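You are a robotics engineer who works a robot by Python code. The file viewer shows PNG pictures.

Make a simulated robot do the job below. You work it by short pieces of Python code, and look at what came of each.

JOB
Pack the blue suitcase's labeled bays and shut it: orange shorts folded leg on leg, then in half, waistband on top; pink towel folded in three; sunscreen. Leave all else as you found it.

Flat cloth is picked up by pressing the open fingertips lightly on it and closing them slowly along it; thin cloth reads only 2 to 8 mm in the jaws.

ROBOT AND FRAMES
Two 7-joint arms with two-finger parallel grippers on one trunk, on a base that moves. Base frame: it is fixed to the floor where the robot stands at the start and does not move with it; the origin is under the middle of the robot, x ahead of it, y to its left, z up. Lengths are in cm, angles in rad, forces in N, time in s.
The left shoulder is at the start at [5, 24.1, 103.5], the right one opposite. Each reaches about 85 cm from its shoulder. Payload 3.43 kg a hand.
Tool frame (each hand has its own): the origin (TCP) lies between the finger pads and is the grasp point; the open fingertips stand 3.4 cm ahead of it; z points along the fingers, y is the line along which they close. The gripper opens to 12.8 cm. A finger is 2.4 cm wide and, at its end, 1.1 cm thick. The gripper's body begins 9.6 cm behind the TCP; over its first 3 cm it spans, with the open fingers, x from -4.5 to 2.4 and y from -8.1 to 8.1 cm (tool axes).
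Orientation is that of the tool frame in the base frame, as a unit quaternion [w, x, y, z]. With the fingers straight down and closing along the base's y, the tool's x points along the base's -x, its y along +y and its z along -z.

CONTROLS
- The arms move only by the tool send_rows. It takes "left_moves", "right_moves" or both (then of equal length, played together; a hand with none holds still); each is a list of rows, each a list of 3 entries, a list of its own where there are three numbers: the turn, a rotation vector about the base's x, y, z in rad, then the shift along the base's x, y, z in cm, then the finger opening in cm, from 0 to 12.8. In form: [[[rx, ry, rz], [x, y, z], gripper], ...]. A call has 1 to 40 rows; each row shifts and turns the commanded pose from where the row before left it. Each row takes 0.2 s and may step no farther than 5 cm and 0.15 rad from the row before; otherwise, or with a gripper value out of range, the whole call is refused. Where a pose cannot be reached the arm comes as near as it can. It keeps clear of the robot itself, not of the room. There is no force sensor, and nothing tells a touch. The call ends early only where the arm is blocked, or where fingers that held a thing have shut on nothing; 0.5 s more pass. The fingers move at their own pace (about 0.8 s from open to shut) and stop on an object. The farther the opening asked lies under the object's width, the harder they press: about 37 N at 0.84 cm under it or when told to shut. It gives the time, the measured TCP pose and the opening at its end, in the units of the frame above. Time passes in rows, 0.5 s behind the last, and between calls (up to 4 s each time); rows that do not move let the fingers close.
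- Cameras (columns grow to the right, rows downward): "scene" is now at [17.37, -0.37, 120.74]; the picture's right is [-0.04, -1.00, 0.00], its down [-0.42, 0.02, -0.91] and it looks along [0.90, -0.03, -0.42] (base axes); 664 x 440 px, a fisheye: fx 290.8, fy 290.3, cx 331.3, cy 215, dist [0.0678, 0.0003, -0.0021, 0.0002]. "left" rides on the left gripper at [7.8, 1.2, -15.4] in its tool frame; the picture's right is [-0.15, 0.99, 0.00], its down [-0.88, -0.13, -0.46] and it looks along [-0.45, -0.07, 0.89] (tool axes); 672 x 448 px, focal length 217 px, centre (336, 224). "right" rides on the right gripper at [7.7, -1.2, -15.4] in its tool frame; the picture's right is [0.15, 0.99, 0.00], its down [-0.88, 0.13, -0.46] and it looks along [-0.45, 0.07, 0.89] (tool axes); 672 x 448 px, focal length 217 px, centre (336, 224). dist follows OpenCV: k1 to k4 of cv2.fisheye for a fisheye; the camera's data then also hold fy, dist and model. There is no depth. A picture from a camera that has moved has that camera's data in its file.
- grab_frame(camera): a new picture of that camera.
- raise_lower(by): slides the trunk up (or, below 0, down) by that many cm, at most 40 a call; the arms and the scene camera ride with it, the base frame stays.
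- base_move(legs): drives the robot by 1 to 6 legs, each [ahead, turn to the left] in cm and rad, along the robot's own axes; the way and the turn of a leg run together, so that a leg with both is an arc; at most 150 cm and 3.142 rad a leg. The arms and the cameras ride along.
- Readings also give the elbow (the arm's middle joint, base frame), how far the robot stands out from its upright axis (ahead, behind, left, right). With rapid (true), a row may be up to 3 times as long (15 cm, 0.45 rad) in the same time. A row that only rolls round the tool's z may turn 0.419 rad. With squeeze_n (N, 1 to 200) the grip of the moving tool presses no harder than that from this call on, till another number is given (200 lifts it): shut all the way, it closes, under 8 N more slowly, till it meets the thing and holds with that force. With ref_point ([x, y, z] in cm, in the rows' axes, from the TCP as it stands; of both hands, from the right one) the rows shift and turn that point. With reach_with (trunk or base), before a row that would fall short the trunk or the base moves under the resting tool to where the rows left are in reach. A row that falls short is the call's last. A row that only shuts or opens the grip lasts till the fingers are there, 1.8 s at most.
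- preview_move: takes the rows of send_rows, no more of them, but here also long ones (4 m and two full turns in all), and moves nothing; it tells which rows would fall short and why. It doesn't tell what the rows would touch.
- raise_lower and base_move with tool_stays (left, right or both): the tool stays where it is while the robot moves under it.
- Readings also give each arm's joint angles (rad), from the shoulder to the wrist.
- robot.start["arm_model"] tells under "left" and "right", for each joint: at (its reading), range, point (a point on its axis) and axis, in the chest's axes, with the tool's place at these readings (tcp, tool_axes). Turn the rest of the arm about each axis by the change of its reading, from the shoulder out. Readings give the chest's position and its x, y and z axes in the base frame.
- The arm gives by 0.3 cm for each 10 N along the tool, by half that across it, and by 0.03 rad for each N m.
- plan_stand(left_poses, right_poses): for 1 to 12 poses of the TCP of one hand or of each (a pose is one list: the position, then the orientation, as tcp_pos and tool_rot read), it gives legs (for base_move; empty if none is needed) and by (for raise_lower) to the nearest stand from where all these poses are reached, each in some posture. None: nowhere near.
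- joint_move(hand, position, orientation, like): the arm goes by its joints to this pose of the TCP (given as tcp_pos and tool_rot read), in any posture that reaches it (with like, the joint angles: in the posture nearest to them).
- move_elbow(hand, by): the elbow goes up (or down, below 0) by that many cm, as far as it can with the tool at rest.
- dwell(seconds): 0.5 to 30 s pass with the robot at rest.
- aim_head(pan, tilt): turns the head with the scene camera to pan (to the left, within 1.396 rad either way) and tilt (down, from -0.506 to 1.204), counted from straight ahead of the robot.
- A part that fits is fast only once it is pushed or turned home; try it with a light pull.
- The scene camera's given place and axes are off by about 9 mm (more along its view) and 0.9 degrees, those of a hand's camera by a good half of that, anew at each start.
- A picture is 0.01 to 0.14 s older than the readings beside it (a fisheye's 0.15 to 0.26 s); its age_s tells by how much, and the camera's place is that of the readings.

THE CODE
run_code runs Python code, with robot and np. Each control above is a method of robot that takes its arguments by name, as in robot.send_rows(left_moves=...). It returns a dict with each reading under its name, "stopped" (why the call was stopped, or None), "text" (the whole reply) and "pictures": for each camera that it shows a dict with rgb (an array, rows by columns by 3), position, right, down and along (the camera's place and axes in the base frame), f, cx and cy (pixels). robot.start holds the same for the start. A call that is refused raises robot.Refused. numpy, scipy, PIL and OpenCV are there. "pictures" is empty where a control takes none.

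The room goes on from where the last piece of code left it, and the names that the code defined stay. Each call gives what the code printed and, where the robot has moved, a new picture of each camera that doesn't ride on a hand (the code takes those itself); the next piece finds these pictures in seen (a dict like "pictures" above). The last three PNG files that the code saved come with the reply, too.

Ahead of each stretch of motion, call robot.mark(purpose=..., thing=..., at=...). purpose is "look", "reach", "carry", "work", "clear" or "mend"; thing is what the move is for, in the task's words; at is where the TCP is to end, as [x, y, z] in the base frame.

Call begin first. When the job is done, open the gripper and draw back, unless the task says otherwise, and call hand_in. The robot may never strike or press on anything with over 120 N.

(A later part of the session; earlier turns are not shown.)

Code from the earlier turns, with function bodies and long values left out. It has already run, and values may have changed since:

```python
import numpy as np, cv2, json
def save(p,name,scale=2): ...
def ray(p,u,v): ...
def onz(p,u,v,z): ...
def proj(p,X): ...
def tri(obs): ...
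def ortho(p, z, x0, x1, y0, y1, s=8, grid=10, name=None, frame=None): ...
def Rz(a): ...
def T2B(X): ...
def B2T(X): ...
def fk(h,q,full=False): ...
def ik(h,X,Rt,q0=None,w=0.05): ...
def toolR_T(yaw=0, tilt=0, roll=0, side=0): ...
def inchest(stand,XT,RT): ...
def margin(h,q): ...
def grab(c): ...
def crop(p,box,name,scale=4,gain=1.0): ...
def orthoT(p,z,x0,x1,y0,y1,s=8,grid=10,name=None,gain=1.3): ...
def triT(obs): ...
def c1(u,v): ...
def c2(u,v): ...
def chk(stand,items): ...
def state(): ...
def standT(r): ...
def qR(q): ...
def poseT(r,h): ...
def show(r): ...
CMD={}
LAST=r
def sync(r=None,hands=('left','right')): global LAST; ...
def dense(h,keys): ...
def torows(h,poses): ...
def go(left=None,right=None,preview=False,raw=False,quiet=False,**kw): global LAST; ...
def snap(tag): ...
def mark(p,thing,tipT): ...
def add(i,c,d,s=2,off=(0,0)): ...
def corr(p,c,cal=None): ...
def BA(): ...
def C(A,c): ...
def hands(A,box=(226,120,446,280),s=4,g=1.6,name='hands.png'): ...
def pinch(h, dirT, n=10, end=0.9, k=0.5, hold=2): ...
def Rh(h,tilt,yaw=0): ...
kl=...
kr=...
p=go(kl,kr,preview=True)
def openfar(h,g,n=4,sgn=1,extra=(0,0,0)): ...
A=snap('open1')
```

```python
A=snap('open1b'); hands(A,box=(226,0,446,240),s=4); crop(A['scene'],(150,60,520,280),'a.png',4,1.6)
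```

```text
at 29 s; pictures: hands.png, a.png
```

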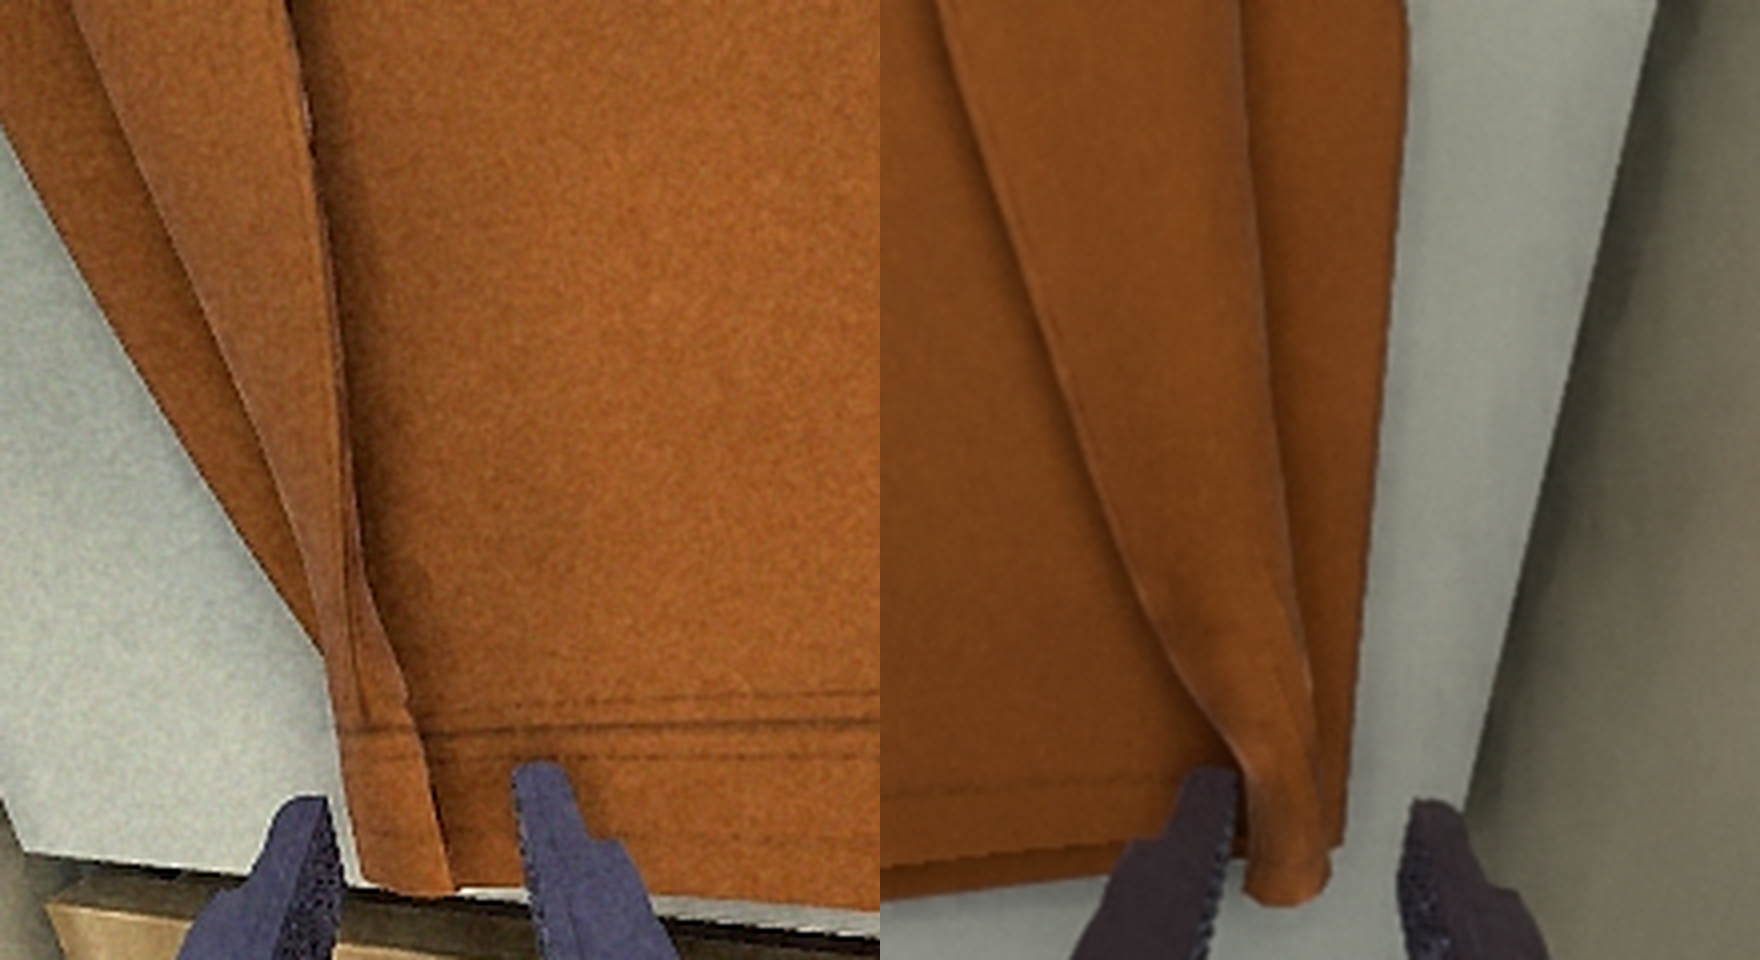

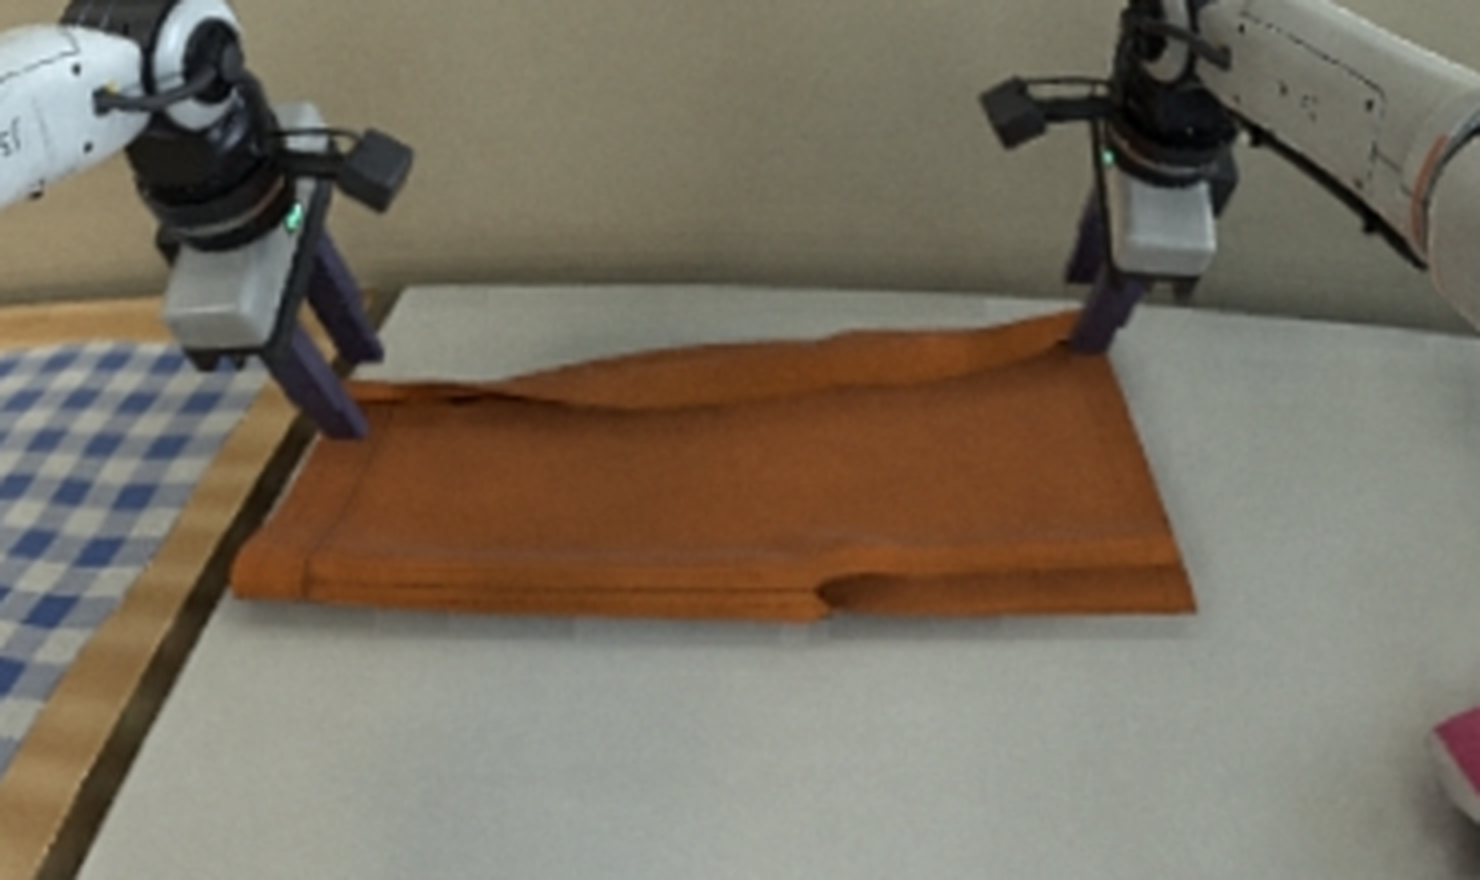

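```python
s=C(A,'scene')
for u,v in [(500,397),(600,409),(700,408),(800,395),(900,385),(1000,364)]:
    print([B2T(onz(s,150+u/4,60+v/4,z)).round(1) for z in (81.5,82.5,83.5)])
l=C(A,'left'); rr=C(A,'right')
for u,v in [(290,0),(330,300),(360,560),(450,880)]: print('L edge',[B2T(onz(l,226+u/4,v/4,z)).round(1) for z in (81.5,82.5,83.5)])
for u,v in [(75,0),(200,320),(300,560)]: print('L crease',[B2T(onz(l,226+u/4,v/4,z)).round(1) for z in (81.5,82.5,83.5)])
for u,v in [(940,0),(1060,380),(1170,660)]: print('R edge',[B2T(onz(rr,226+(u-880)/4,v/4,z)).round(1) for z in (81.5,82.5,83.5)])
for u,v in [(1242,0),(1265,330),(1305,660)]: print('R crease',[B2T(onz(rr,226+(u-880)/4,v/4,z)).round(1) for z in (81.5,82.5,83.5)])
for u,v in [(1408,30),(1342,845)]: print('R lower',[B2T(onz(rr,226+(u-880)/4,v/4,z)).round(1) for z in (80.8,)])
for u,v in [(0,130),(325,655)]: print('L lower',[B2T(onz(l,226+u/4,v/4,z)).round(1) for z in (80.8,)])
for u,v in [(1658,0),(1480,720)]: print('table edge',B2T(onz(rr,226+(u-880)/4,v/4,80)).round(1))
```

```text
[array([ 54.5, -11.1,  81.5]), array([ 52.9, -11.6,  82.5]), array([ 51.4, -12.1,  83.5])]
[array([ 53.3, -17.3,  81.5]), array([ 51.8, -17.6,  82.5]), array([ 50.2, -18. ,  83.5])]
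[array([ 53.7, -23.1,  81.5]), array([ 52.1, -23.2,  82.5]), array([ 50.5, -23.4,  83.5])]
[array([ 55.4, -28.8,  81.5]), array([ 53.8, -28.8,  82.5]), array([ 52.2, -28.8,  83.5])]
[array([ 56.9, -34.7,  81.5]), array([ 55.3, -34.6,  82.5]), array([ 53.6, -34.4,  83.5])]
[array([ 60. , -41.1,  81.5]), array([ 58.2, -40.8,  82.5]), array([ 56.5, -40.4,  83.5])]
L edge [array([ 53.1, -17.6,  81.5]), array([ 52.5, -17.2,  82.5]), array([ 51.9, -16.8,  83.5])]
L edge [array([ 53.4, -13.4,  81.5]), array([ 52.8, -13.2,  82.5]), array([ 52.1, -13.1,  83.5])]
L edge [array([53.8, -8.7, 81.5]), array([53.2, -8.8, 82.5]), array([52.5, -8.9, 83.5])]
L edge [array([52.9, -0.9, 81.5]), array([52.3, -1.5, 82.5]), array([51.7, -2. , 83.5])]
L crease [array([ 57.8, -19. ,  81.5]), array([ 56.9, -18.5,  82.5]), array([ 56. , -18. ,  83.5])]
L crease [array([ 56.6, -13.7,  81.5]), array([ 55.8, -13.5,  82.5]), array([ 55. , -13.3,  83.5])]
L crease [array([55.4, -8.8, 81.5]), array([54.7, -8.9, 82.5]), array([53.9, -9. , 83.5])]
R edge [array([ 57. , -34.4,  81.5]), array([ 56.8, -34.7,  82.5]), array([ 56.6, -34.9,  83.5])]
R edge [array([ 58.7, -38.6,  81.5]), array([ 58.4, -38.7,  82.5]), array([ 58.1, -38.7,  83.5])]
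R edge [array([ 61.1, -43.4,  81.5]), array([ 60.7, -43.1,  82.5]), array([ 60.2, -42.9,  83.5])]
R crease [array([ 61.5, -32.9,  81.5]), array([ 61. , -33.3,  82.5]), array([ 60.6, -33.7,  83.5])]
R crease [array([ 62.5, -37.2,  81.5]), array([ 62. , -37.3,  82.5]), array([ 61.5, -37.4,  83.5])]
R crease [array([ 64.4, -43.3,  81.5]), array([ 63.8, -43. ,  82.5]), array([ 63.1, -42.8,  83.5])]
R lower [array([ 65.2, -32. ,  80.8])]
R lower [array([ 66.9, -48.5,  80.8])]
L lower [array([ 61.4, -18.2,  80.8])]
L lower [array([55.8, -6.5, 80.8])]
table edge [ 72.  -29.3  80. ]
table edge [ 71.8 -45.3  80. ]
at 29 s; pictures: none, as the robot has not moved
```

```python
RLs=toolR_T(0.0,0.8,-np.pi); RRs=Rh('right',0.72,0.15)
kl=[(3,(51.5,-3.5,87.5),None,None),(10,(48.5,-12,86.5),toolR_T(0,0.7,-np.pi*0.93),5.0),(13,(49,-15.5,82.0),RLs,5.0),(19,(58.5,-15.5,82.1),None,None),(23,(59,-15.5,88),toolR_T(0,0.85,-np.pi),None)]
kr=[(3,(63.5,-47,88),Rh('right',0.62),None),(10,(55,-39.5,86.5),Rh('right',0.68,0.1),0),(13,(53.8,-38,81.8),RRs,0),(19,(64.0,-37.5,82.0),None,None),(23,(64.5,-37.5,88),Rh('right',0.78,0.15),None)]
p=go(kl,kr,preview=True)
if 'every row is in reach' in p['text']:
    mark('mend','orange shorts',(64.5,-37.5,88))
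    r=go(kl,kr)
    A=snap('sweep1'); crop(A['left'],(0,0,672,320),'c.png',2,1.7); crop(A['right'],(0,0,672,320),'b.png',2,1.7); crop(A['scene'],(150,60,520,280),'a.png',4,1.6)
```

```text
23 rows {'left_moves': (2.6, 0.195), 'right_moves': (2.43, 0.021)} every row is in reach
Traceback (most recent call last):
  File "code25", line 8, in <module>
    r=go(kl,kr)
  File "code15", line 34, in go
    r=robot.send_rows(**args,**kw); LAST=r
Refused: row 4 steps farther than a row can; nothing moved
at 29 s; pictures: scene
```

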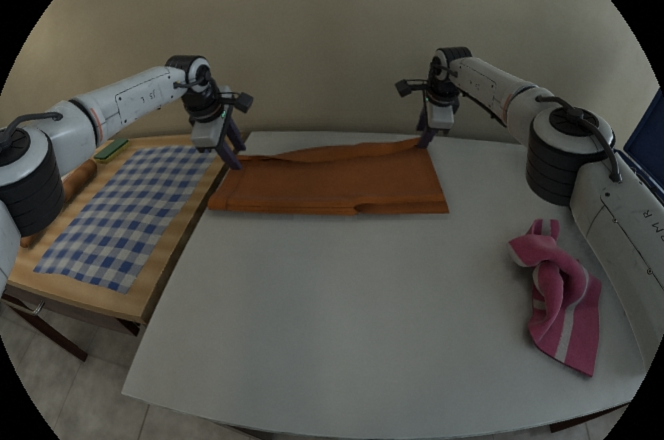

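```python
def ok(kl=None,kr=None,raw=False):
    ps={}
    for h,k in (('left',kl),('right',kr)):
        if k is not None:
            rows=torows(h,list(k) if raw else dense(h,k))
            if max(np.linalg.norm(r[0]) for r in rows)>0.1499 or max(np.linalg.norm(r[1]) for r in rows)>4.999:
                print('TOO FAST',h,[(round(np.linalg.norm(r[0]),2),round(np.linalg.norm(r[1]),1)) for r in rows]); return False
    return 'every row is in reach' in go(kl,kr,preview=True,raw=raw)['text']
kl=[(3,(51.5,-3.5,87.5),None,None),(13,(48.5,-13.5,85.5),toolR_T(0,0.72,-np.pi*0.93),5.0),(15,(49,-15.5,82.1),RLs,5.0),(21,(58.5,-15.5,82.1),None,None),(25,(59,-15.5,88),toolR_T(0,0.85,-np.pi),None)]
kr=[(3,(63.5,-47,88),Rh('right',0.62),None),(12,(54.5,-39,86),Rh('right',0.68,0.1),0),(15,(53.8,-38,81.8),RRs,0),(21,(64.0,-37.5,82.0),None,None),(25,(64.5,-37.5,88),Rh('right',0.78,0.15),None)]
if ok(kl,kr):
    mark('mend','orange shorts',(64.5,-37.5,88))
    r=go(kl,kr)
    A=snap('sweep1'); crop(A['left'],(0,0,672,320),'c.png',2,1.7); crop(A['right'],(0,0,672,320),'b.png',2,1.7); crop(A['scene'],(150,60,520,280),'a.png',4,1.6)
```

```text
25 rows {'left_moves': (2.27, 0.137), 'right_moves': (2.43, 0.021)} every row is in reach
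t 34.8 stopped None stand [-19.828 -30.739   0.192 103.56 ]
  left tcp [ 56.48 -15.47  90.2 ] tip [ 59.03 -15.47  87.95] z [ 0.75   0.    -0.662] y [-0.002 -1.    -0.003] w 5.04 q [ 1.75 -0.06 -2.    0.65 -1.62  0.73  0.7 ] elb [ 11.  -4. 108.]
  right tcp [ 62.21 -37.84  90.45] tip [ 64.56 -37.48  88.02] z [ 0.693  0.105 -0.714] y [0.705 0.108 0.701] w 0.0 q [ 1.79  0.32 -1.98  0.8  -1.62  0.81 -0.92] elb [ 20. -56. 109.]
  err left [ 0.03  0.03 -0.05] [ 0.003  0.003 -0.002]
  err right [0.06 0.02 0.02] [-0.001  0.004  0.001]
at 35 s; pictures: scene, c.png, b.png, a.png
```

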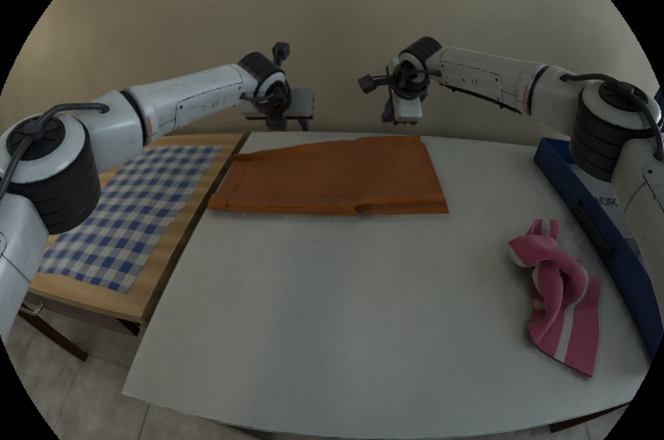

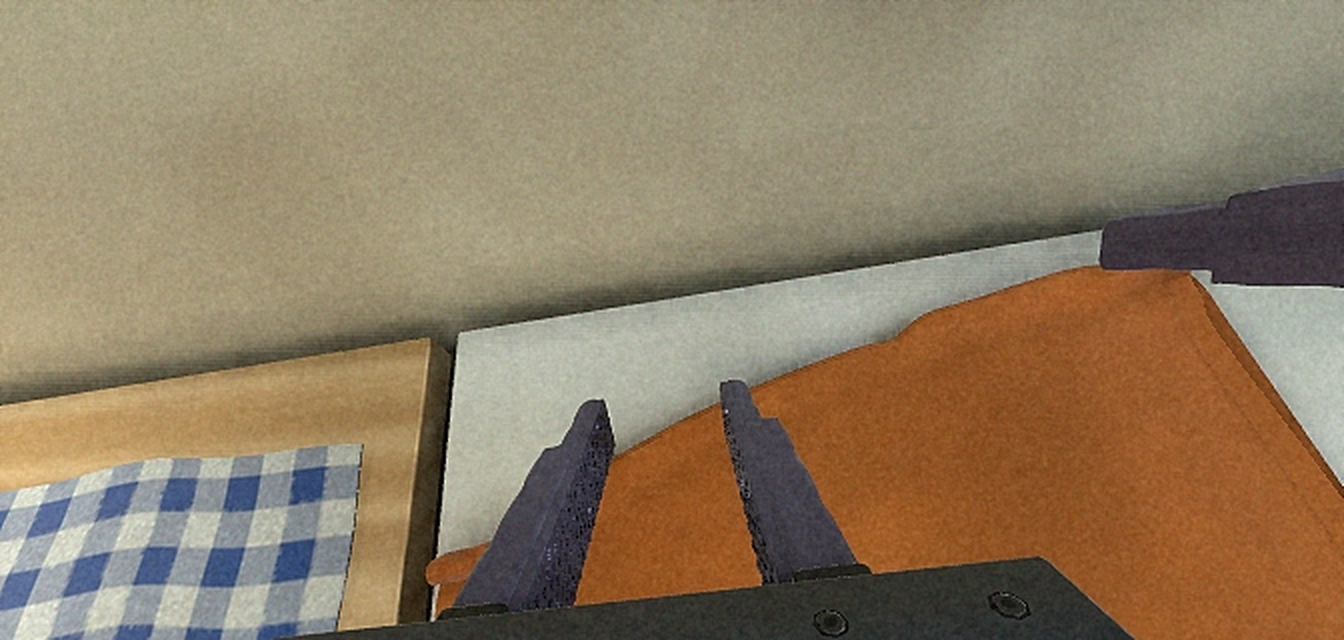

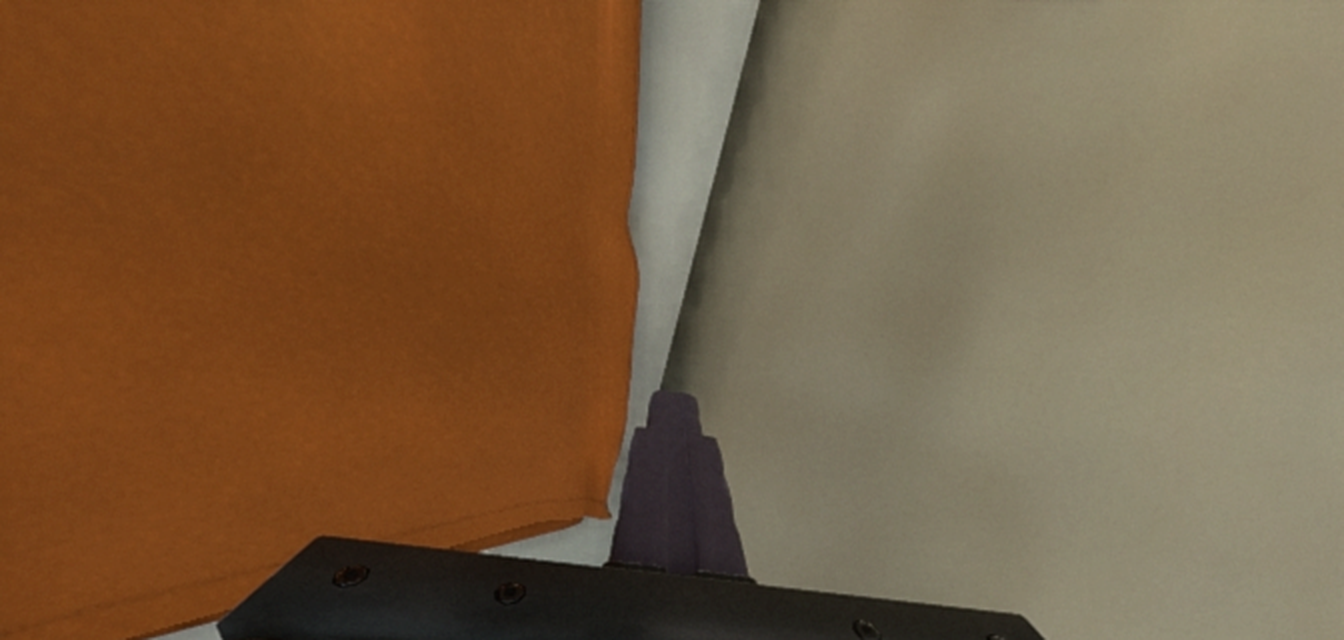

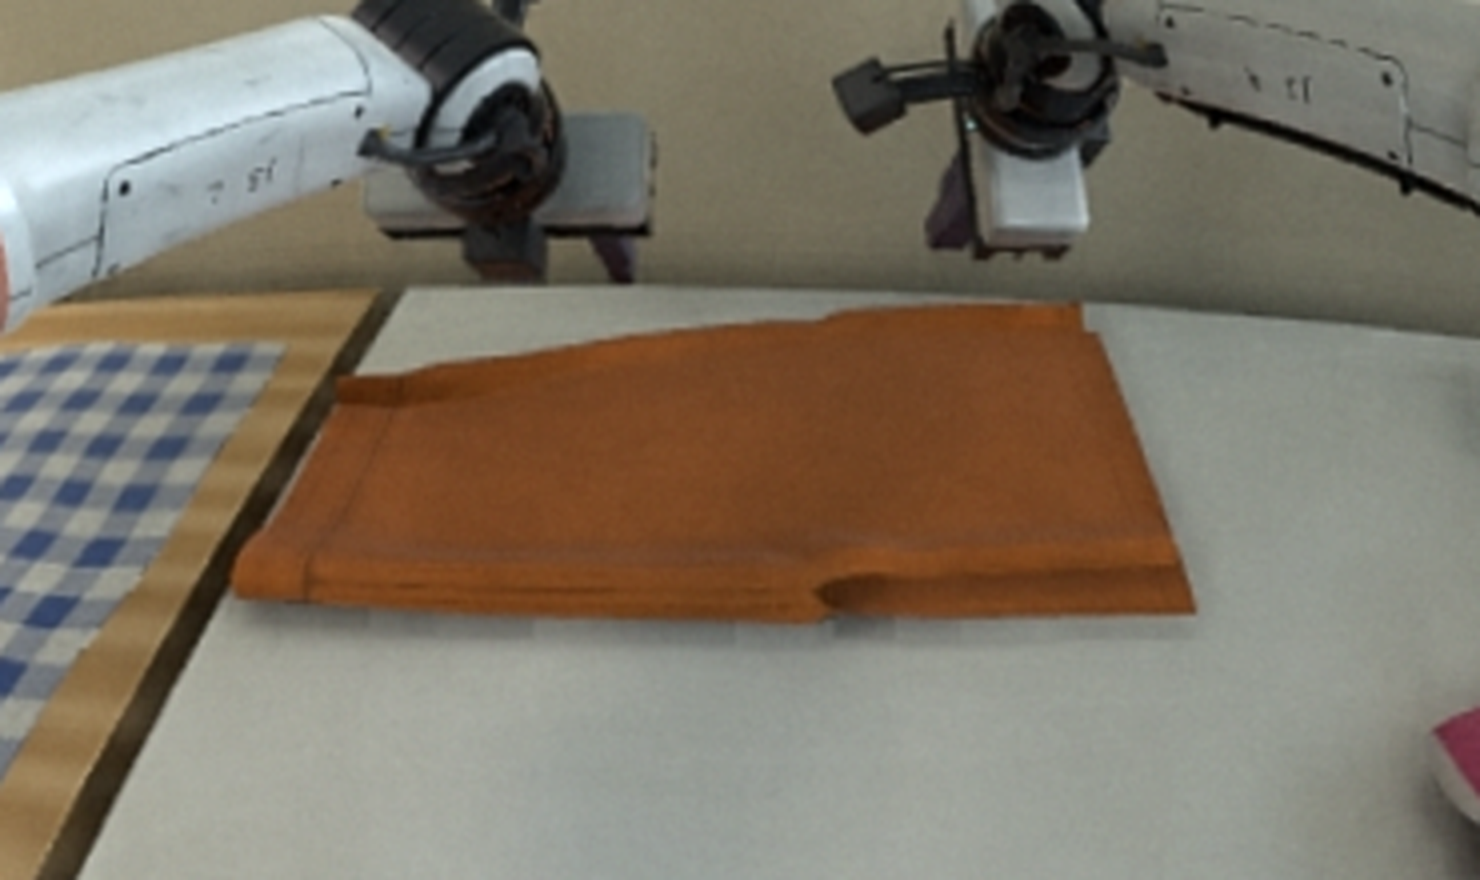

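```python
def spheres(h,tip,R,q=None,stand=None):
    X=np.array(tip)-3.4*R[:,2]; S=[]
    for z in (-11.5,-14.5):
        for y in (-5.5,-2,2,5.5): S.append((X+R@[-0.8,y,z],3.6))
    for z in (-18,-21,-24,-26): S.append((X+R@[0,0,z],5.0))
    S.append((X+R@[8.5,1.2 if h=='left' else -1.2,-17],3.0))
    for z in (2,-1,-4,-7): S.append((X+R@[0,0,z],2.0))
    if q is not None:
        _,_,pts=fk(h,q,True); o=np.array([stand[0],stand[1],stand[3]]); W=lambda p:Rz(stand[2])@p+o
        for t in np.linspace(0,1,8): S.append((W(pts[3]*t+pts[5]*(1-t)),4.5+1.5*t))
    return S
def gap(a,b): return min(np.linalg.norm(p-q)-r-s for p,r in a for q,s in b)
def solve(h,stand,tip,RT,q0=None):
    x,r=inchest(stand,np.array(tip)-3.4*RT[:,2],RT); best=None
    base=np.array(LAST[h+'_joint angles'] if q0 is None else q0)
    for d in (0,1.5,-1.5,3,-3):
        q=base.copy(); q[6]+=d
        q,e,er=ik(h,x,r,q)
        if best is None or e+30*er<best[1]+30*best[2]-0.01: best=(q,e,er)
        if e+30*er<0.05: break
    return best
def chk2(stand,L=None,Rr=None):
    out=[];S={}
    for h,it in (('left',L),('right',Rr)):
        if it is None: continue
        q,e,er=solve(h,stand,*it); S[h]=spheres(h,*it,q,stand); out.append('%s %s err %.1f m %.2f'%(h[0],q.round(2),e+30*er,margin(h,q)))
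    print(np.round(stand,2),*out,'gap %.1f'%gap(S['left'],S['right']) if len(S)==2 else '')
st=standT(LAST)
for roll in (0,np.pi):
    print('right roll',roll)
    chk2(st,((52.5,-3,80.8),toolR_T(-0.25,0.6,-np.pi,-0.1)),((38.3,-3,80.8),toolR_T(0.45,0.65,roll,-0.1)))
    chk2(st,((52,-18,96),toolR_T(-0.25,0.75,-np.pi,0.0)),((38.8,-18,96),toolR_T(0.45,0.65,roll,0.1)))
    for hd in (-0.15,-0.3):
        s2=(st[0],st[1],hd,st[3])
        chk2(s2,((52,-30,97),toolR_T(-0.35,0.7,-np.pi,0.0)),((38.8,-30,97),toolR_T(0.3,0.5,roll,0.2)))
        chk2(s2,((52,-44,83),toolR_T(-0.25,0.65,-np.pi,0.1)),((38.8,-44,83),toolR_T(0.3,0.5,roll,0.35)))
print(toolR_T(0,0,0,-0.1)[:,2])
```

```text
right roll 0
[-19.83 -30.74   0.19 103.56] l [ 1.61  0.31 -1.73  0.72 -1.3   0.91 -0.06] err 0.0 m 0.68 r [ 1.74 -0.31 -1.9   0.95 -1.86  1.11 -2.01] err 0.0 m 0.09 gap 1.8
[-19.83 -30.74   0.19 103.56] l [ 1.94  0.15 -1.85  0.99 -1.46  0.9   0.46] err 0.0 m 0.55 r [ 2.12  0.31 -1.85  1.56 -1.56  1.04 -2.05] err 0.0 m 0.71 gap -0.1
[-19.83 -30.74  -0.15 103.56] l [ 2.08  0.4  -1.96  1.26 -1.5   0.98  0.7 ] err 0.0 m 0.60 r [ 1.98  0.13 -1.63  1.23 -1.36  1.19 -2.4 ] err 0.0 m 0.53 gap -1.1
[-19.83 -30.74  -0.15 103.56] l [ 1.78 -0.16 -2.07  0.76 -1.61  0.99  0.9 ] err 0.0 m 0.24 r [ 1.71  0.58 -1.73  1.5  -1.37  0.9  -2.63] err 0.0 m 0.37 gap -1.4
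[-19.83 -30.74  -0.3  103.56] l [ 2.17  0.63 -2.05  1.46 -1.57  1.01  0.8 ] err 0.0 m 0.52 r [ 1.94 -0.1  -1.57  1.01 -1.34  1.21 -2.55] err 0.0 m 0.30 gap -1.1
[-19.83 -30.74  -0.3  103.56] l [ 1.88  0.09 -2.15  1.07 -1.67  0.98  1.11] err 0.0 m 0.42 r [ 1.65  0.34 -1.63  1.3  -1.35  0.97 -2.75] err 0.0 m 0.26 gap -1.4
right roll 3.141592653589793
[-19.83 -30.74   0.19 103.56] l [ 1.61  0.31 -1.73  0.72 -1.3   0.91 -0.06] err 0.0 m 0.68 r [ 1.74 -0.31 -1.9   0.95 -1.86  1.1   1.13] err 0.0 m 0.09 gap -1.2
[-19.83 -30.74   0.19 103.56] l [ 1.94  0.15 -1.85  0.99 -1.46  0.9   0.46] err 0.0 m 0.55 r [ 2.14  0.3  -1.88  1.56 -1.54  1.03  1.09] err 0.0 m 0.69 gap 0.0
[-19.83 -30.74  -0.15 103.56] l [ 2.08  0.4  -1.96  1.26 -1.5   0.98  0.7 ] err 0.0 m 0.60 r [ 2.11  0.11 -1.84  1.23 -1.15  1.06  0.69] err 0.0 m 0.51 gap 0.3
[-19.83 -30.74  -0.15 103.56] l [ 1.78 -0.16 -2.07  0.76 -1.61  0.99  0.9 ] err 0.0 m 0.24 r [ 1.89  0.54 -1.99  1.5  -1.16  0.75  0.45] err 0.0 m 0.57 gap 0.0
[-19.83 -30.74  -0.3  103.56] l [ 2.17  0.63 -2.05  1.46 -1.57  1.01  0.8 ] err 0.0 m 0.52 r [ 2.05 -0.11 -1.77  1.01 -1.11  1.1   0.55] err 0.0 m 0.29 gap 0.3
[-19.83 -30.74  -0.3  103.56] l [ 1.88  0.09 -2.15  1.07 -1.67  0.98  1.11] err 0.0 m 0.42 r [ 1.81  0.31 -1.9   1.3  -1.1   0.81  0.33] err 0.0 m 0.67 gap 0.0
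[ 0.    -0.1   -0.995]
at 35 s; pictures: none, as the robot has not moved
```

```python
for roll in (0,np.pi):
    print('right roll',roll)
    chk2(st,((52.8,-3,80.8),toolR_T(-0.3,0.62,-np.pi,-0.1)),((38.0,-3,80.8),toolR_T(0.55,0.8,roll,-0.1)))
    chk2(st,((52.8,-3,80.8),toolR_T(-0.3,0.62,-np.pi,-0.1)),((38.0,-3,80.8),toolR_T(0.65,0.7,roll,-0.1)))
    chk2(st,((52.5,-16,96),toolR_T(-0.35,0.7,-np.pi,0.0)),((38,-16,96),toolR_T(0.6,0.8,roll,0.1)))
    for hd in (-0.25,):
        s2=(st[0],st[1],hd,st[3])
        chk2(s2,((52.5,-32,97),toolR_T(-0.35,0.55,-np.pi,0.0)),((38,-32,97),toolR_T(0.6,0.75,roll,0.1)))
        chk2(s2,((52.5,-44,83),toolR_T(-0.3,0.55,-np.pi,0.1)),((38,-44,83),toolR_T(0.6,0.75,roll,0.3)))
        chk2(s2,((52.5,-44,83),toolR_T(-0.2,0.55,-np.pi,0.2)),((38,-44,83),toolR_T(0.5,0.75,roll,0.5)))
```

```text
right roll 0
[-19.83 -30.74   0.19 103.56] l [ 1.59  0.31 -1.69  0.68 -1.28  0.92 -0.16] err 0.0 m 0.65 r [ 1.72 -0.18 -1.9   1.23 -2.14  1.03 -1.84] err 0.0 m 0.22 gap 4.7
[-19.83 -30.74   0.19 103.56] l [ 1.59  0.31 -1.69  0.68 -1.28  0.92 -0.16] err 0.0 m 0.65 r [ 1.81 -0.2  -1.99  1.16 -1.85  0.9  -2.05] err 0.0 m 0.20 gap 4.1
[-19.83 -30.74   0.19 103.56] l [ 1.88  0.15 -1.75  0.84 -1.36  0.99  0.16] err 0.0 m 0.55 r [ 2.16  0.35 -1.94  1.71 -1.71  0.83 -1.98] err 0.0 m 0.63 gap 3.7
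[-19.83 -30.74  -0.25 103.56] l [ 2.06  0.39 -1.94  1.09 -1.39  1.17  0.58] err 0.0 m 0.63 r [ 2.03  0.23 -1.77  1.46 -1.33  0.81 -2.68] err 0.0 m 0.32 gap 4.6
[-19.83 -30.74  -0.25 103.56] l [ 1.79 -0.03 -2.04  0.77 -1.53  1.06  0.78] err 0.0 m 0.37 r [ 1.89  0.49 -2.1   1.51 -0.83  0.49  3.  ] err 0.0 m 0.00 gap 3.4
[-19.83 -30.74  -0.25 103.56] l [ 1.75 -0.18 -2.06  0.56 -1.56  1.18  0.79] err 0.0 m 0.22 r [ 1.44  0.59 -1.48  1.48 -1.3   0.77 -2.97] err 0.0 m 0.03 gap 2.9
right roll 3.141592653589793
[-19.83 -30.74   0.19 103.56] l [ 1.59  0.31 -1.69  0.68 -1.28  0.92 -0.16] err 0.0 m 0.65 r [ 1.56 -0.14 -1.69  1.23 -2.33  1.16  1.18] err 0.0 m 0.26 gap 1.9
[-19.83 -30.74   0.19 103.56] l [ 1.59  0.31 -1.69  0.68 -1.28  0.92 -0.16] err 0.0 m 0.65 r [ 1.66 -0.15 -1.78  1.16 -2.05  1.04  1.02] err 0.0 m 0.25 gap 1.3
[-19.83 -30.74   0.19 103.56] l [ 1.88  0.15 -1.75  0.84 -1.36  0.99  0.16] err 0.0 m 0.55 r [ 1.93  0.4  -1.65  1.71 -1.87  1.05  1.1 ] err 0.0 m 0.80 gap 3.7
[-19.83 -30.74  -0.25 103.56] l [ 2.06  0.39 -1.94  1.09 -1.39  1.17  0.58] err 0.0 m 0.63 r [ 2.05  0.22 -1.8   1.46 -1.3   0.78  0.45] err 0.0 m 0.62 gap 4.4
[-19.83 -30.74  -0.25 103.56] l [ 1.79 -0.03 -2.04  0.77 -1.53  1.06  0.78] err 0.0 m 0.37 r [ 1.74  0.54 -1.87  1.51 -1.12  0.61  0.02] err 0.0 m 0.70 gap 3.3
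[-19.83 -30.74  -0.25 103.56] l [ 1.75 -0.18 -2.06  0.56 -1.56  1.18  0.79] err 0.0 m 0.22 r [ 1.67  0.58 -1.83  1.48 -0.98  0.59  0.03] err 0.0 m 0.74 gap 2.7
at 35 s; pictures: none, as the robot has not moved
```

```python
def pathgap(kl,kr,raw=False,step=2):
    st=standT(LAST); pl=list(kl) if raw else dense('left',kl); pr=list(kr) if raw else dense('right',kr)
    n=max(len(pl),len(pr)); pl+=[pl[-1]]*(n-len(pl)); pr+=[pr[-1]]*(n-len(pr)); ql=qr=None; out=[]
    for i in list(range(0,n,step))+[n-1]:
        ql,_,_=solve('left',st,pl[i][0],pl[i][1],ql); qr,_,_=solve('right',st,pr[i][0],pr[i][1],qr)
        out.append(round(float(gap(spheres('left',pl[i][0],pl[i][1],ql,st),spheres('right',pr[i][0],pr[i][1],qr,st))),1))
    print('gaps',out); return min(out)
RLw=toolR_T(-0.3,0.62,-np.pi,-0.09); RRw=toolR_T(0.55,0.78,np.pi,-0.09)
kl=[(9,(53.6,-2.6,87),RLw,6.0),(15,(53.6,-2.6,86),None,None)]
kr=[(7,(48,-29,91),toolR_T(0.3,0.78,np.pi*0.72,0),3.0),(15,(37.2,-2.2,86),RRw,6.0)]
if pathgap(kl,kr)>1 and ok(kl,kr):
    mark('reach','orange shorts',(37.2,-2.2,86))
    r=go(kl,kr)
    A=snap('pre2'); crop(A['left'],(0,0,672,320),'c.png',2,1.7); crop(A['right'],(0,0,672,320),'b.png',2,1.7)
```

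```text
gaps [6.9, 11.1, 14.1, 15.8, 15.3, 11.3, 7.2, 0.7, 0.7]
at 35 s; pictures: none, as the robot has not moved
```

```python
for L in [(-0.3,0.62),(-0.4,0.62),(-0.3,0.57),(-0.4,0.65)]:
  for Rr in [(0.55,0.78,np.pi),(0.7,0.85,np.pi),(0.55,0.7,0)]:
    print(L,Rr,end=' '); chk2(st,((53.6,-2.6,80.8),toolR_T(L[0],L[1],-np.pi,-0.09)),((37.2,-2.2,80.8),toolR_T(Rr[0],Rr[1],Rr[2],-0.09)))
```

```text
(-0.3, 0.62) (0.55, 0.78, 3.141592653589793) [-19.83 -30.74   0.19 103.56] l [ 1.58  0.26 -1.67  0.58 -1.27  0.94 -0.22] err 0.0 m 0.55 r [ 1.58 -0.18 -1.71  1.2  -2.27  1.15  1.19] err 0.0 m 0.22 gap 0.9
(-0.3, 0.62) (0.7, 0.85, 3.141592653589793) [-19.83 -30.74   0.19 103.56] l [ 1.58  0.26 -1.67  0.58 -1.27  0.94 -0.22] err 0.0 m 0.55 r [ 1.45 -0.05 -1.58  1.34 -2.46  1.1   1.05] err 0.0 m 0.35 gap 3.2
(-0.3, 0.62) (0.55, 0.7, 0) [-19.83 -30.74   0.19 103.56] l [ 1.58  0.26 -1.67  0.58 -1.27  0.94 -0.22] err 0.0 m 0.55 r [ 1.74 -0.25 -1.9   1.1  -1.95  1.04 -1.97] err 0.0 m 0.16 gap 2.5
(-0.4, 0.62) (0.55, 0.78, 3.141592653589793) [-19.83 -30.74   0.19 103.56] l [ 1.56  0.2  -1.59  0.41 -1.21  1.02 -0.46] err 0.0 m 0.37 r [ 1.58 -0.18 -1.71  1.2  -2.27  1.15  1.19] err 0.0 m 0.22 gap 0.8
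(-0.4, 0.62) (0.7, 0.85, 3.141592653589793) [-19.83 -30.74   0.19 103.56] l [ 1.56  0.2  -1.59  0.41 -1.21  1.02 -0.46] err 0.0 m 0.37 r [ 1.45 -0.05 -1.58  1.34 -2.46  1.1   1.05] err 0.0 m 0.35 gap 3.0
(-0.4, 0.62) (0.55, 0.7, 0) [-19.83 -30.74   0.19 103.56] l [ 1.56  0.2  -1.59  0.41 -1.21  1.02 -0.46] err 0.0 m 0.37 r [ 1.74 -0.25 -1.9   1.1  -1.95  1.04 -1.97] err 0.0 m 0.16 gap 1.9
(-0.3, 0.57) (0.55, 0.78, 3.141592653589793) [-19.83 -30.74   0.19 103.56] l [ 1.58  0.16 -1.64  0.39 -1.25  1.03 -0.31] err 0.0 m 0.36 r [ 1.58 -0.18 -1.71  1.2  -2.27  1.15  1.19] err 0.0 m 0.22 gap -0.4
(-0.3, 0.57) (0.7, 0.85, 3.141592653589793) [-19.83 -30.74   0.19 103.56] l [ 1.58  0.16 -1.64  0.39 -1.25  1.03 -0.31] err 0.0 m 0.36 r [ 1.45 -0.05 -1.58  1.34 -2.46  1.1   1.05] err 0.0 m 0.35 gap 1.8
(-0.3, 0.57) (0.55, 0.7, 0) [-19.83 -30.74   0.19 103.56] l [ 1.58  0.16 -1.64  0.39 -1.25  1.03 -0.31] err 0.0 m 0.36 r [ 1.74 -0.25 -1.9   1.1  -1.95  1.04 -1.97] err 0.0 m 0.16 gap 1.7
(-0.4, 0.65) (0.55, 0.78, 3.141592653589793) [-19.83 -30.74   0.19 103.56] l [ 1.55  0.26 -1.6   0.52 -1.22  0.96 -0.41] err 0.0 m 0.48 r [ 1.58 -0.18 -1.71  1.2  -2.27  1.15  1.19] err 0.0 m 0.22 gap 1.7
(-0.4, 0.65) (0.7, 0.85, 3.141592653589793) [-19.83 -30.74   0.19 103.56] l [ 1.55  0.26 -1.6   0.52 -1.22  0.96 -0.41] err 0.0 m 0.48 r [ 1.45 -0.05 -1.58  1.34 -2.46  1.1   1.05] err 0.0 m 0.35 gap 3.9
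(-0.4, 0.65) (0.55, 0.7, 0) [-19.83 -30.74   0.19 103.56] l [ 1.55  0.26 -1.6   0.52 -1.22  0.96 -0.41] err 0.0 m 0.48 r [ 1.74 -0.25 -1.9   1.1  -1.95  1.04 -1.97] err 0.0 m 0.16 gap 2.5
at 35 s; pictures: none, as the robot has not moved
```

```python
LW=(-0.3,0.65,-np.pi); RW=(0.62,0.83,np.pi)
RLw=toolR_T(*LW,-0.09); RRw=toolR_T(*RW,-0.09)
kl=[(9,(53.6,-2.6,87),RLw,6.0),(15,(53.6,-2.6,86),None,None)]
kr=[(7,(48,-29,91),toolR_T(0.35,0.8,np.pi*0.73,0),3.0),(15,(37.2,-2.2,86),RRw,6.0)]
if pathgap(kl,kr)>1 and ok(kl,kr):
    mark('reach','orange shorts',(37.2,-2.2,86))
    r=go(kl,kr)
    A=snap('pre2'); crop(A['left'],(0,0,672,320),'c.png',2,1.7); crop(A['right'],(0,0,672,320),'b.png',2,1.7)
```

```text
gaps [7.1, 11.5, 14.8, 16.7, 16.3, 11.3, 7.0, 2.4, 2.4]
15 rows {'left_moves': (2.52, 0.042), 'right_moves': (4.58, 0.085)} every row is in reach
t 38.3 stopped None stand [-19.852 -30.753   0.192 103.46 ]
  left tcp [51.73 -1.81 88.7 ] tip [53.63 -2.64 86.  ] z [ 0.559 -0.243 -0.793] y [-0.292 -0.953  0.086] w 5.83 q [ 1.68  0.3  -1.71  0.65 -1.23  0.96 -0.17] elb [  9.   7. 106.]
  right tcp [35.   -3.46 88.29] tip [37.16 -2.18 86.  ] z [ 0.637  0.376 -0.673] y [ 0.575 -0.813  0.091] w 5.98 q [ 1.8  -0.14 -1.84  1.29 -2.09  1.02  1.23] elb [ 18. -42. 110.]
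  err left [ 0.03 -0.04  0.  ] [ 0.004 -0.001  0.003]
  err right [-0.04  0.02  0.  ] [-0.001 -0.    -0.004]
at 38 s; pictures: scene, c.png, b.png
```

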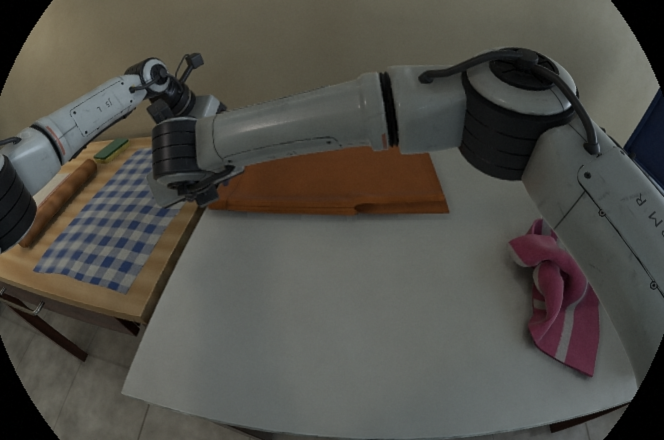

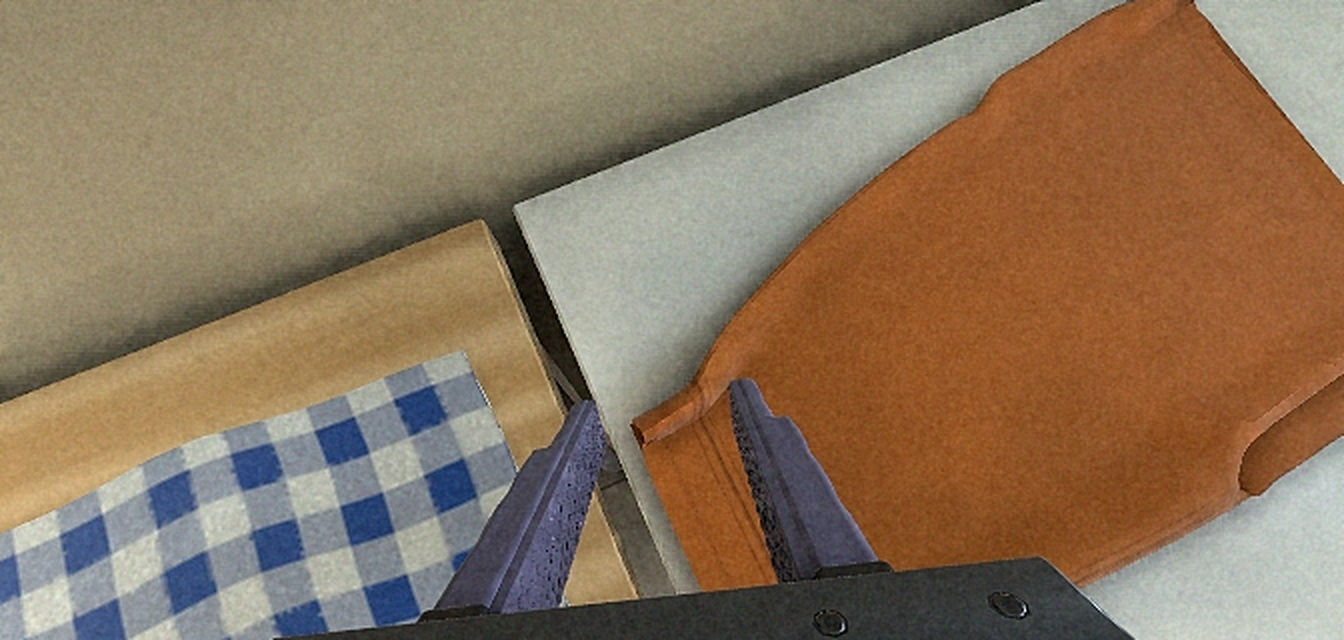

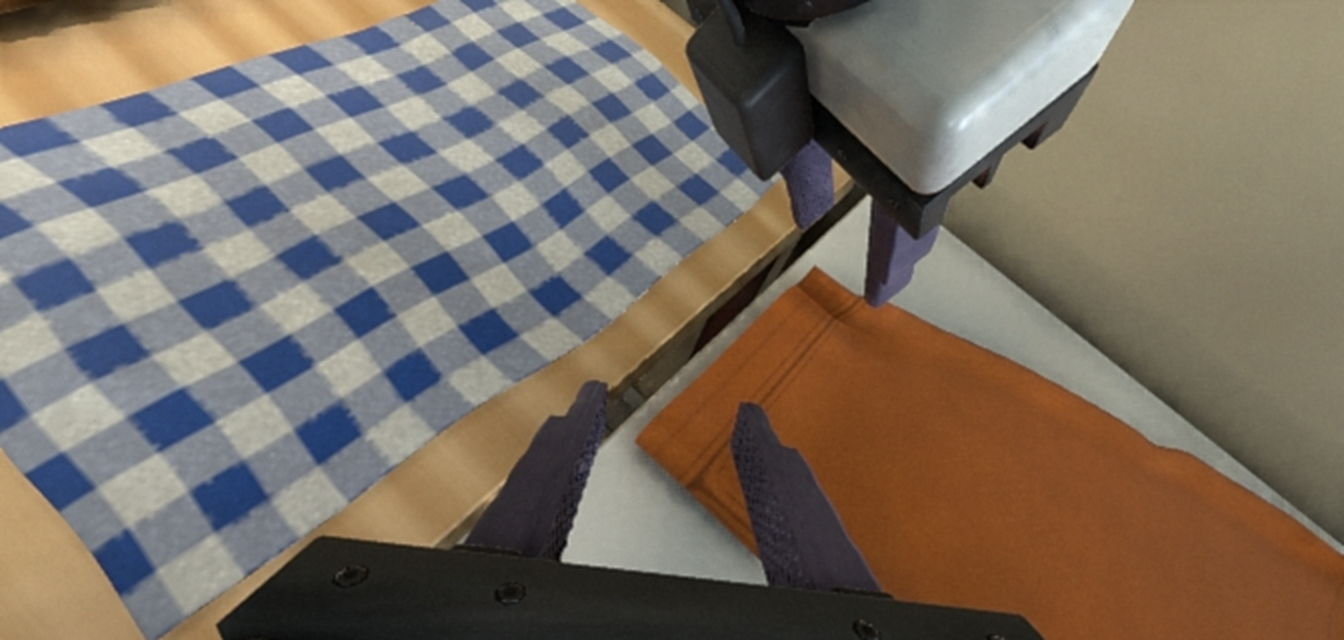

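```python
l=C(A,'left'); rr=C(A,'right')
def oz(p,u,v,z,s=2): return B2T(onz(p,u/s,v/s,z)).round(2)
print('far corner top',triT([(l,641/2,444/2),(rr,815/2,266/2)]))
for u,v in [(634,420),(641,452),(670,520),(698,588)]: print('L waist edge',oz(l,u,v,80.5),oz(l,u,v,81.5))
for u,v in [(514,207),(600,420),(672,590)]: print('L table',oz(l,u,v,80))
for u,v in [(637,440),(700,372),(800,284)]: print('R waist edge',oz(rr,u,v,80.5),oz(rr,u,v,81.5),oz(rr,u,v,82.5))
for u,v in [(610,440),(700,355),(865,197)]: print('R table',oz(rr,u,v,80))
print('crease',oz(rr,690,495,81.3),oz(rr,750,545,81.3))
orthoT(l,80.7,30,72,-55,8,s=16,grid=5,name='a.png',gain=1.7); orthoT(rr,80.7,28,70,-35,8,s=20,grid=5,name='b.png',gain=1.7);
```

```text
far corner top (array([53.3, -1.2, 83.8]), [0.2, 0.2])
L waist edge [55.4  -1.23 80.5 ] [55.13 -1.22 81.5 ]
L waist edge [53.49 -0.86 80.5 ] [53.3  -0.87 81.5 ]
L waist edge [49.26 -0.82 80.5 ] [49.24 -0.83 81.5 ]
L waist edge [45.29 -0.74 80.5 ] [45.43 -0.75 81.5 ]
L table [72.04  0.36 80.  ]
L table [56.37  0.62 80.  ]
L table [45.7   0.63 80.  ]
R waist edge [37.06 -0.91 80.5 ] [36.69 -1.07 81.5 ] [36.33 -1.24 82.5 ]
R waist edge [43.44 -0.6  80.5 ] [42.8  -0.78 81.5 ] [42.17 -0.95 82.5 ]
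R waist edge [54.95 -1.07 80.5 ] [53.83 -1.23 81.5 ] [52.71 -1.38 82.5 ]
R table [36.09  0.3  80.  ]
R table [44.75  0.31 80.  ]
R table [68.37  0.48 80.  ]
crease [36.48 -5.36 81.3 ] [36.69 -9.66 81.3 ]
at 38 s; pictures: a.png, b.png
```

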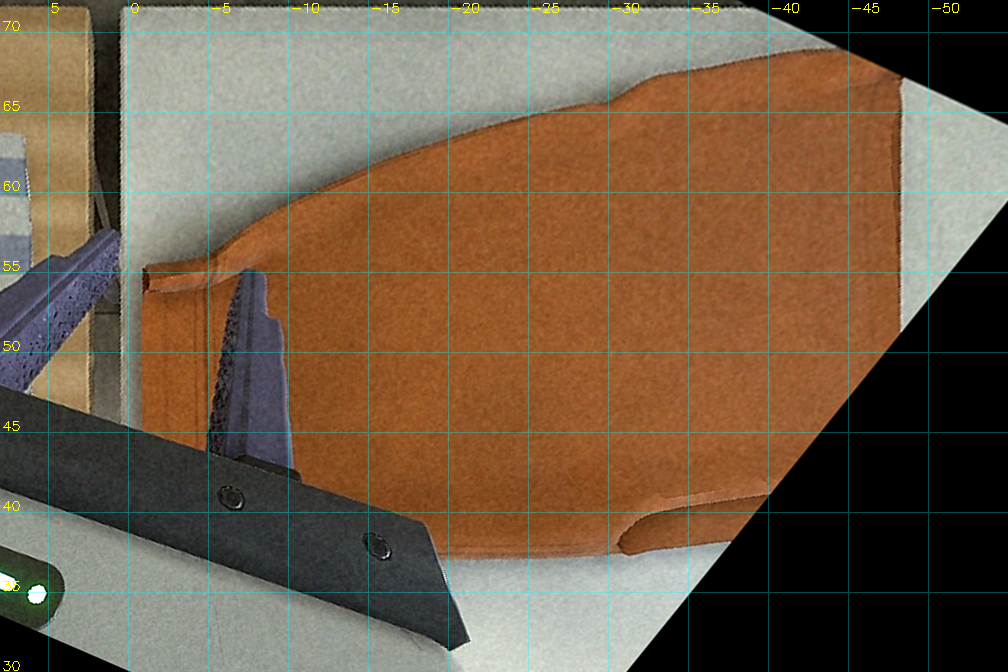

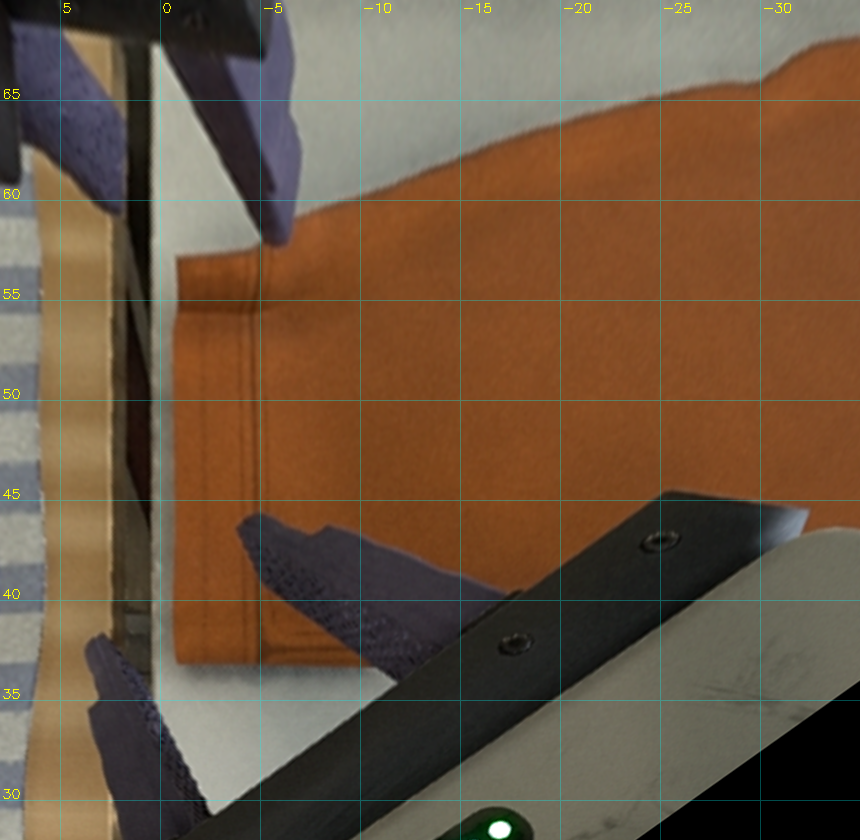

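```python
def scrape_pose(P,zin,zout,ori,g,sgn=1,cap=0.2):
    # P: xy where the inner fingertip rests; sgn=+1: the outer finger is on the heading's left
    yaw,tilt,roll=ori
    phi=min(np.arcsin(np.clip((zin-zout)/(g+1.0),-1,1)),cap)
    R=toolR_T(yaw,tilt,roll,-sgn*phi); R0=toolR_T(yaw,tilt,0,-sgn*phi)
    lv=R0[:,1]*sgn; u=-R0[:,0]
    tip=np.array([P[0],P[1],0.])+lv*g/2+1.2*u*np.sign(tilt)
    low=tip+lv*(g/2+1.0)-1.2*u*np.sign(tilt)
    tip[2]+=zout-low[2]
    return tip,R,g
PL=(52.7,-5.5); PR=(38.4,-5.0)
tl,Rl,_=scrape_pose(PL,80.6,80.0,LW,5.6); tr,Rr,_=scrape_pose(PR,80.6,80.0,RW,5.6)
print(tl,tr)
kl=[(3,tl-3.6*Rl[:,2]+[0,0,0.6],Rl,5.6),(6,tl-0.7*Rl[:,2],None,None),(8,tl,None,None)]
kr=[(3,tr+[-0.7,-0.2,3.0],Rr,5.6),(6,tr+[0,0,0.6],None,None),(8,tr,None,None)]
if pathgap(kl,kr)>0.5 and ok(kl,kr):
    mark('reach','orange shorts',tr)
    r=go(kl,kr)
    A=snap('touch2'); hands(A)
```

```text
[54.456 -3.055 81.069] [37.392 -2.195 81.227]
gaps [3.0, 3.4, 2.5, 1.8, 1.6]
8 rows {'left_moves': (1.4, 0.0), 'right_moves': (0.98, 0.0)} every row is in reach
t 40.3 stopped None stand [-19.881 -30.746   0.192 103.47 ]
  left tcp [52.58 -2.25 83.81] tip [54.49 -3.1  81.12] z [ 0.561 -0.248 -0.79 ] y [-0.292 -0.952  0.092] w 5.54 q [ 1.59  0.24 -1.69  0.56 -1.23  0.9  -0.24] elb [  9.   5. 104.]
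  right tcp [35.21 -3.48 83.57] tip [37.38 -2.2  81.29] z [ 0.638  0.376 -0.672] y [ 0.576 -0.812  0.092] w 5.69 q [ 1.72 -0.15 -1.89  1.28 -2.19  0.98  1.29] elb [ 18. -41. 107.]
  err left [ 0.03 -0.04  0.06] [-0.002 -0.004  0.003]
  err right [-0.02 -0.01  0.06] [-0.001 -0.001 -0.003]
at 40 s; pictures: scene, hands.png
```

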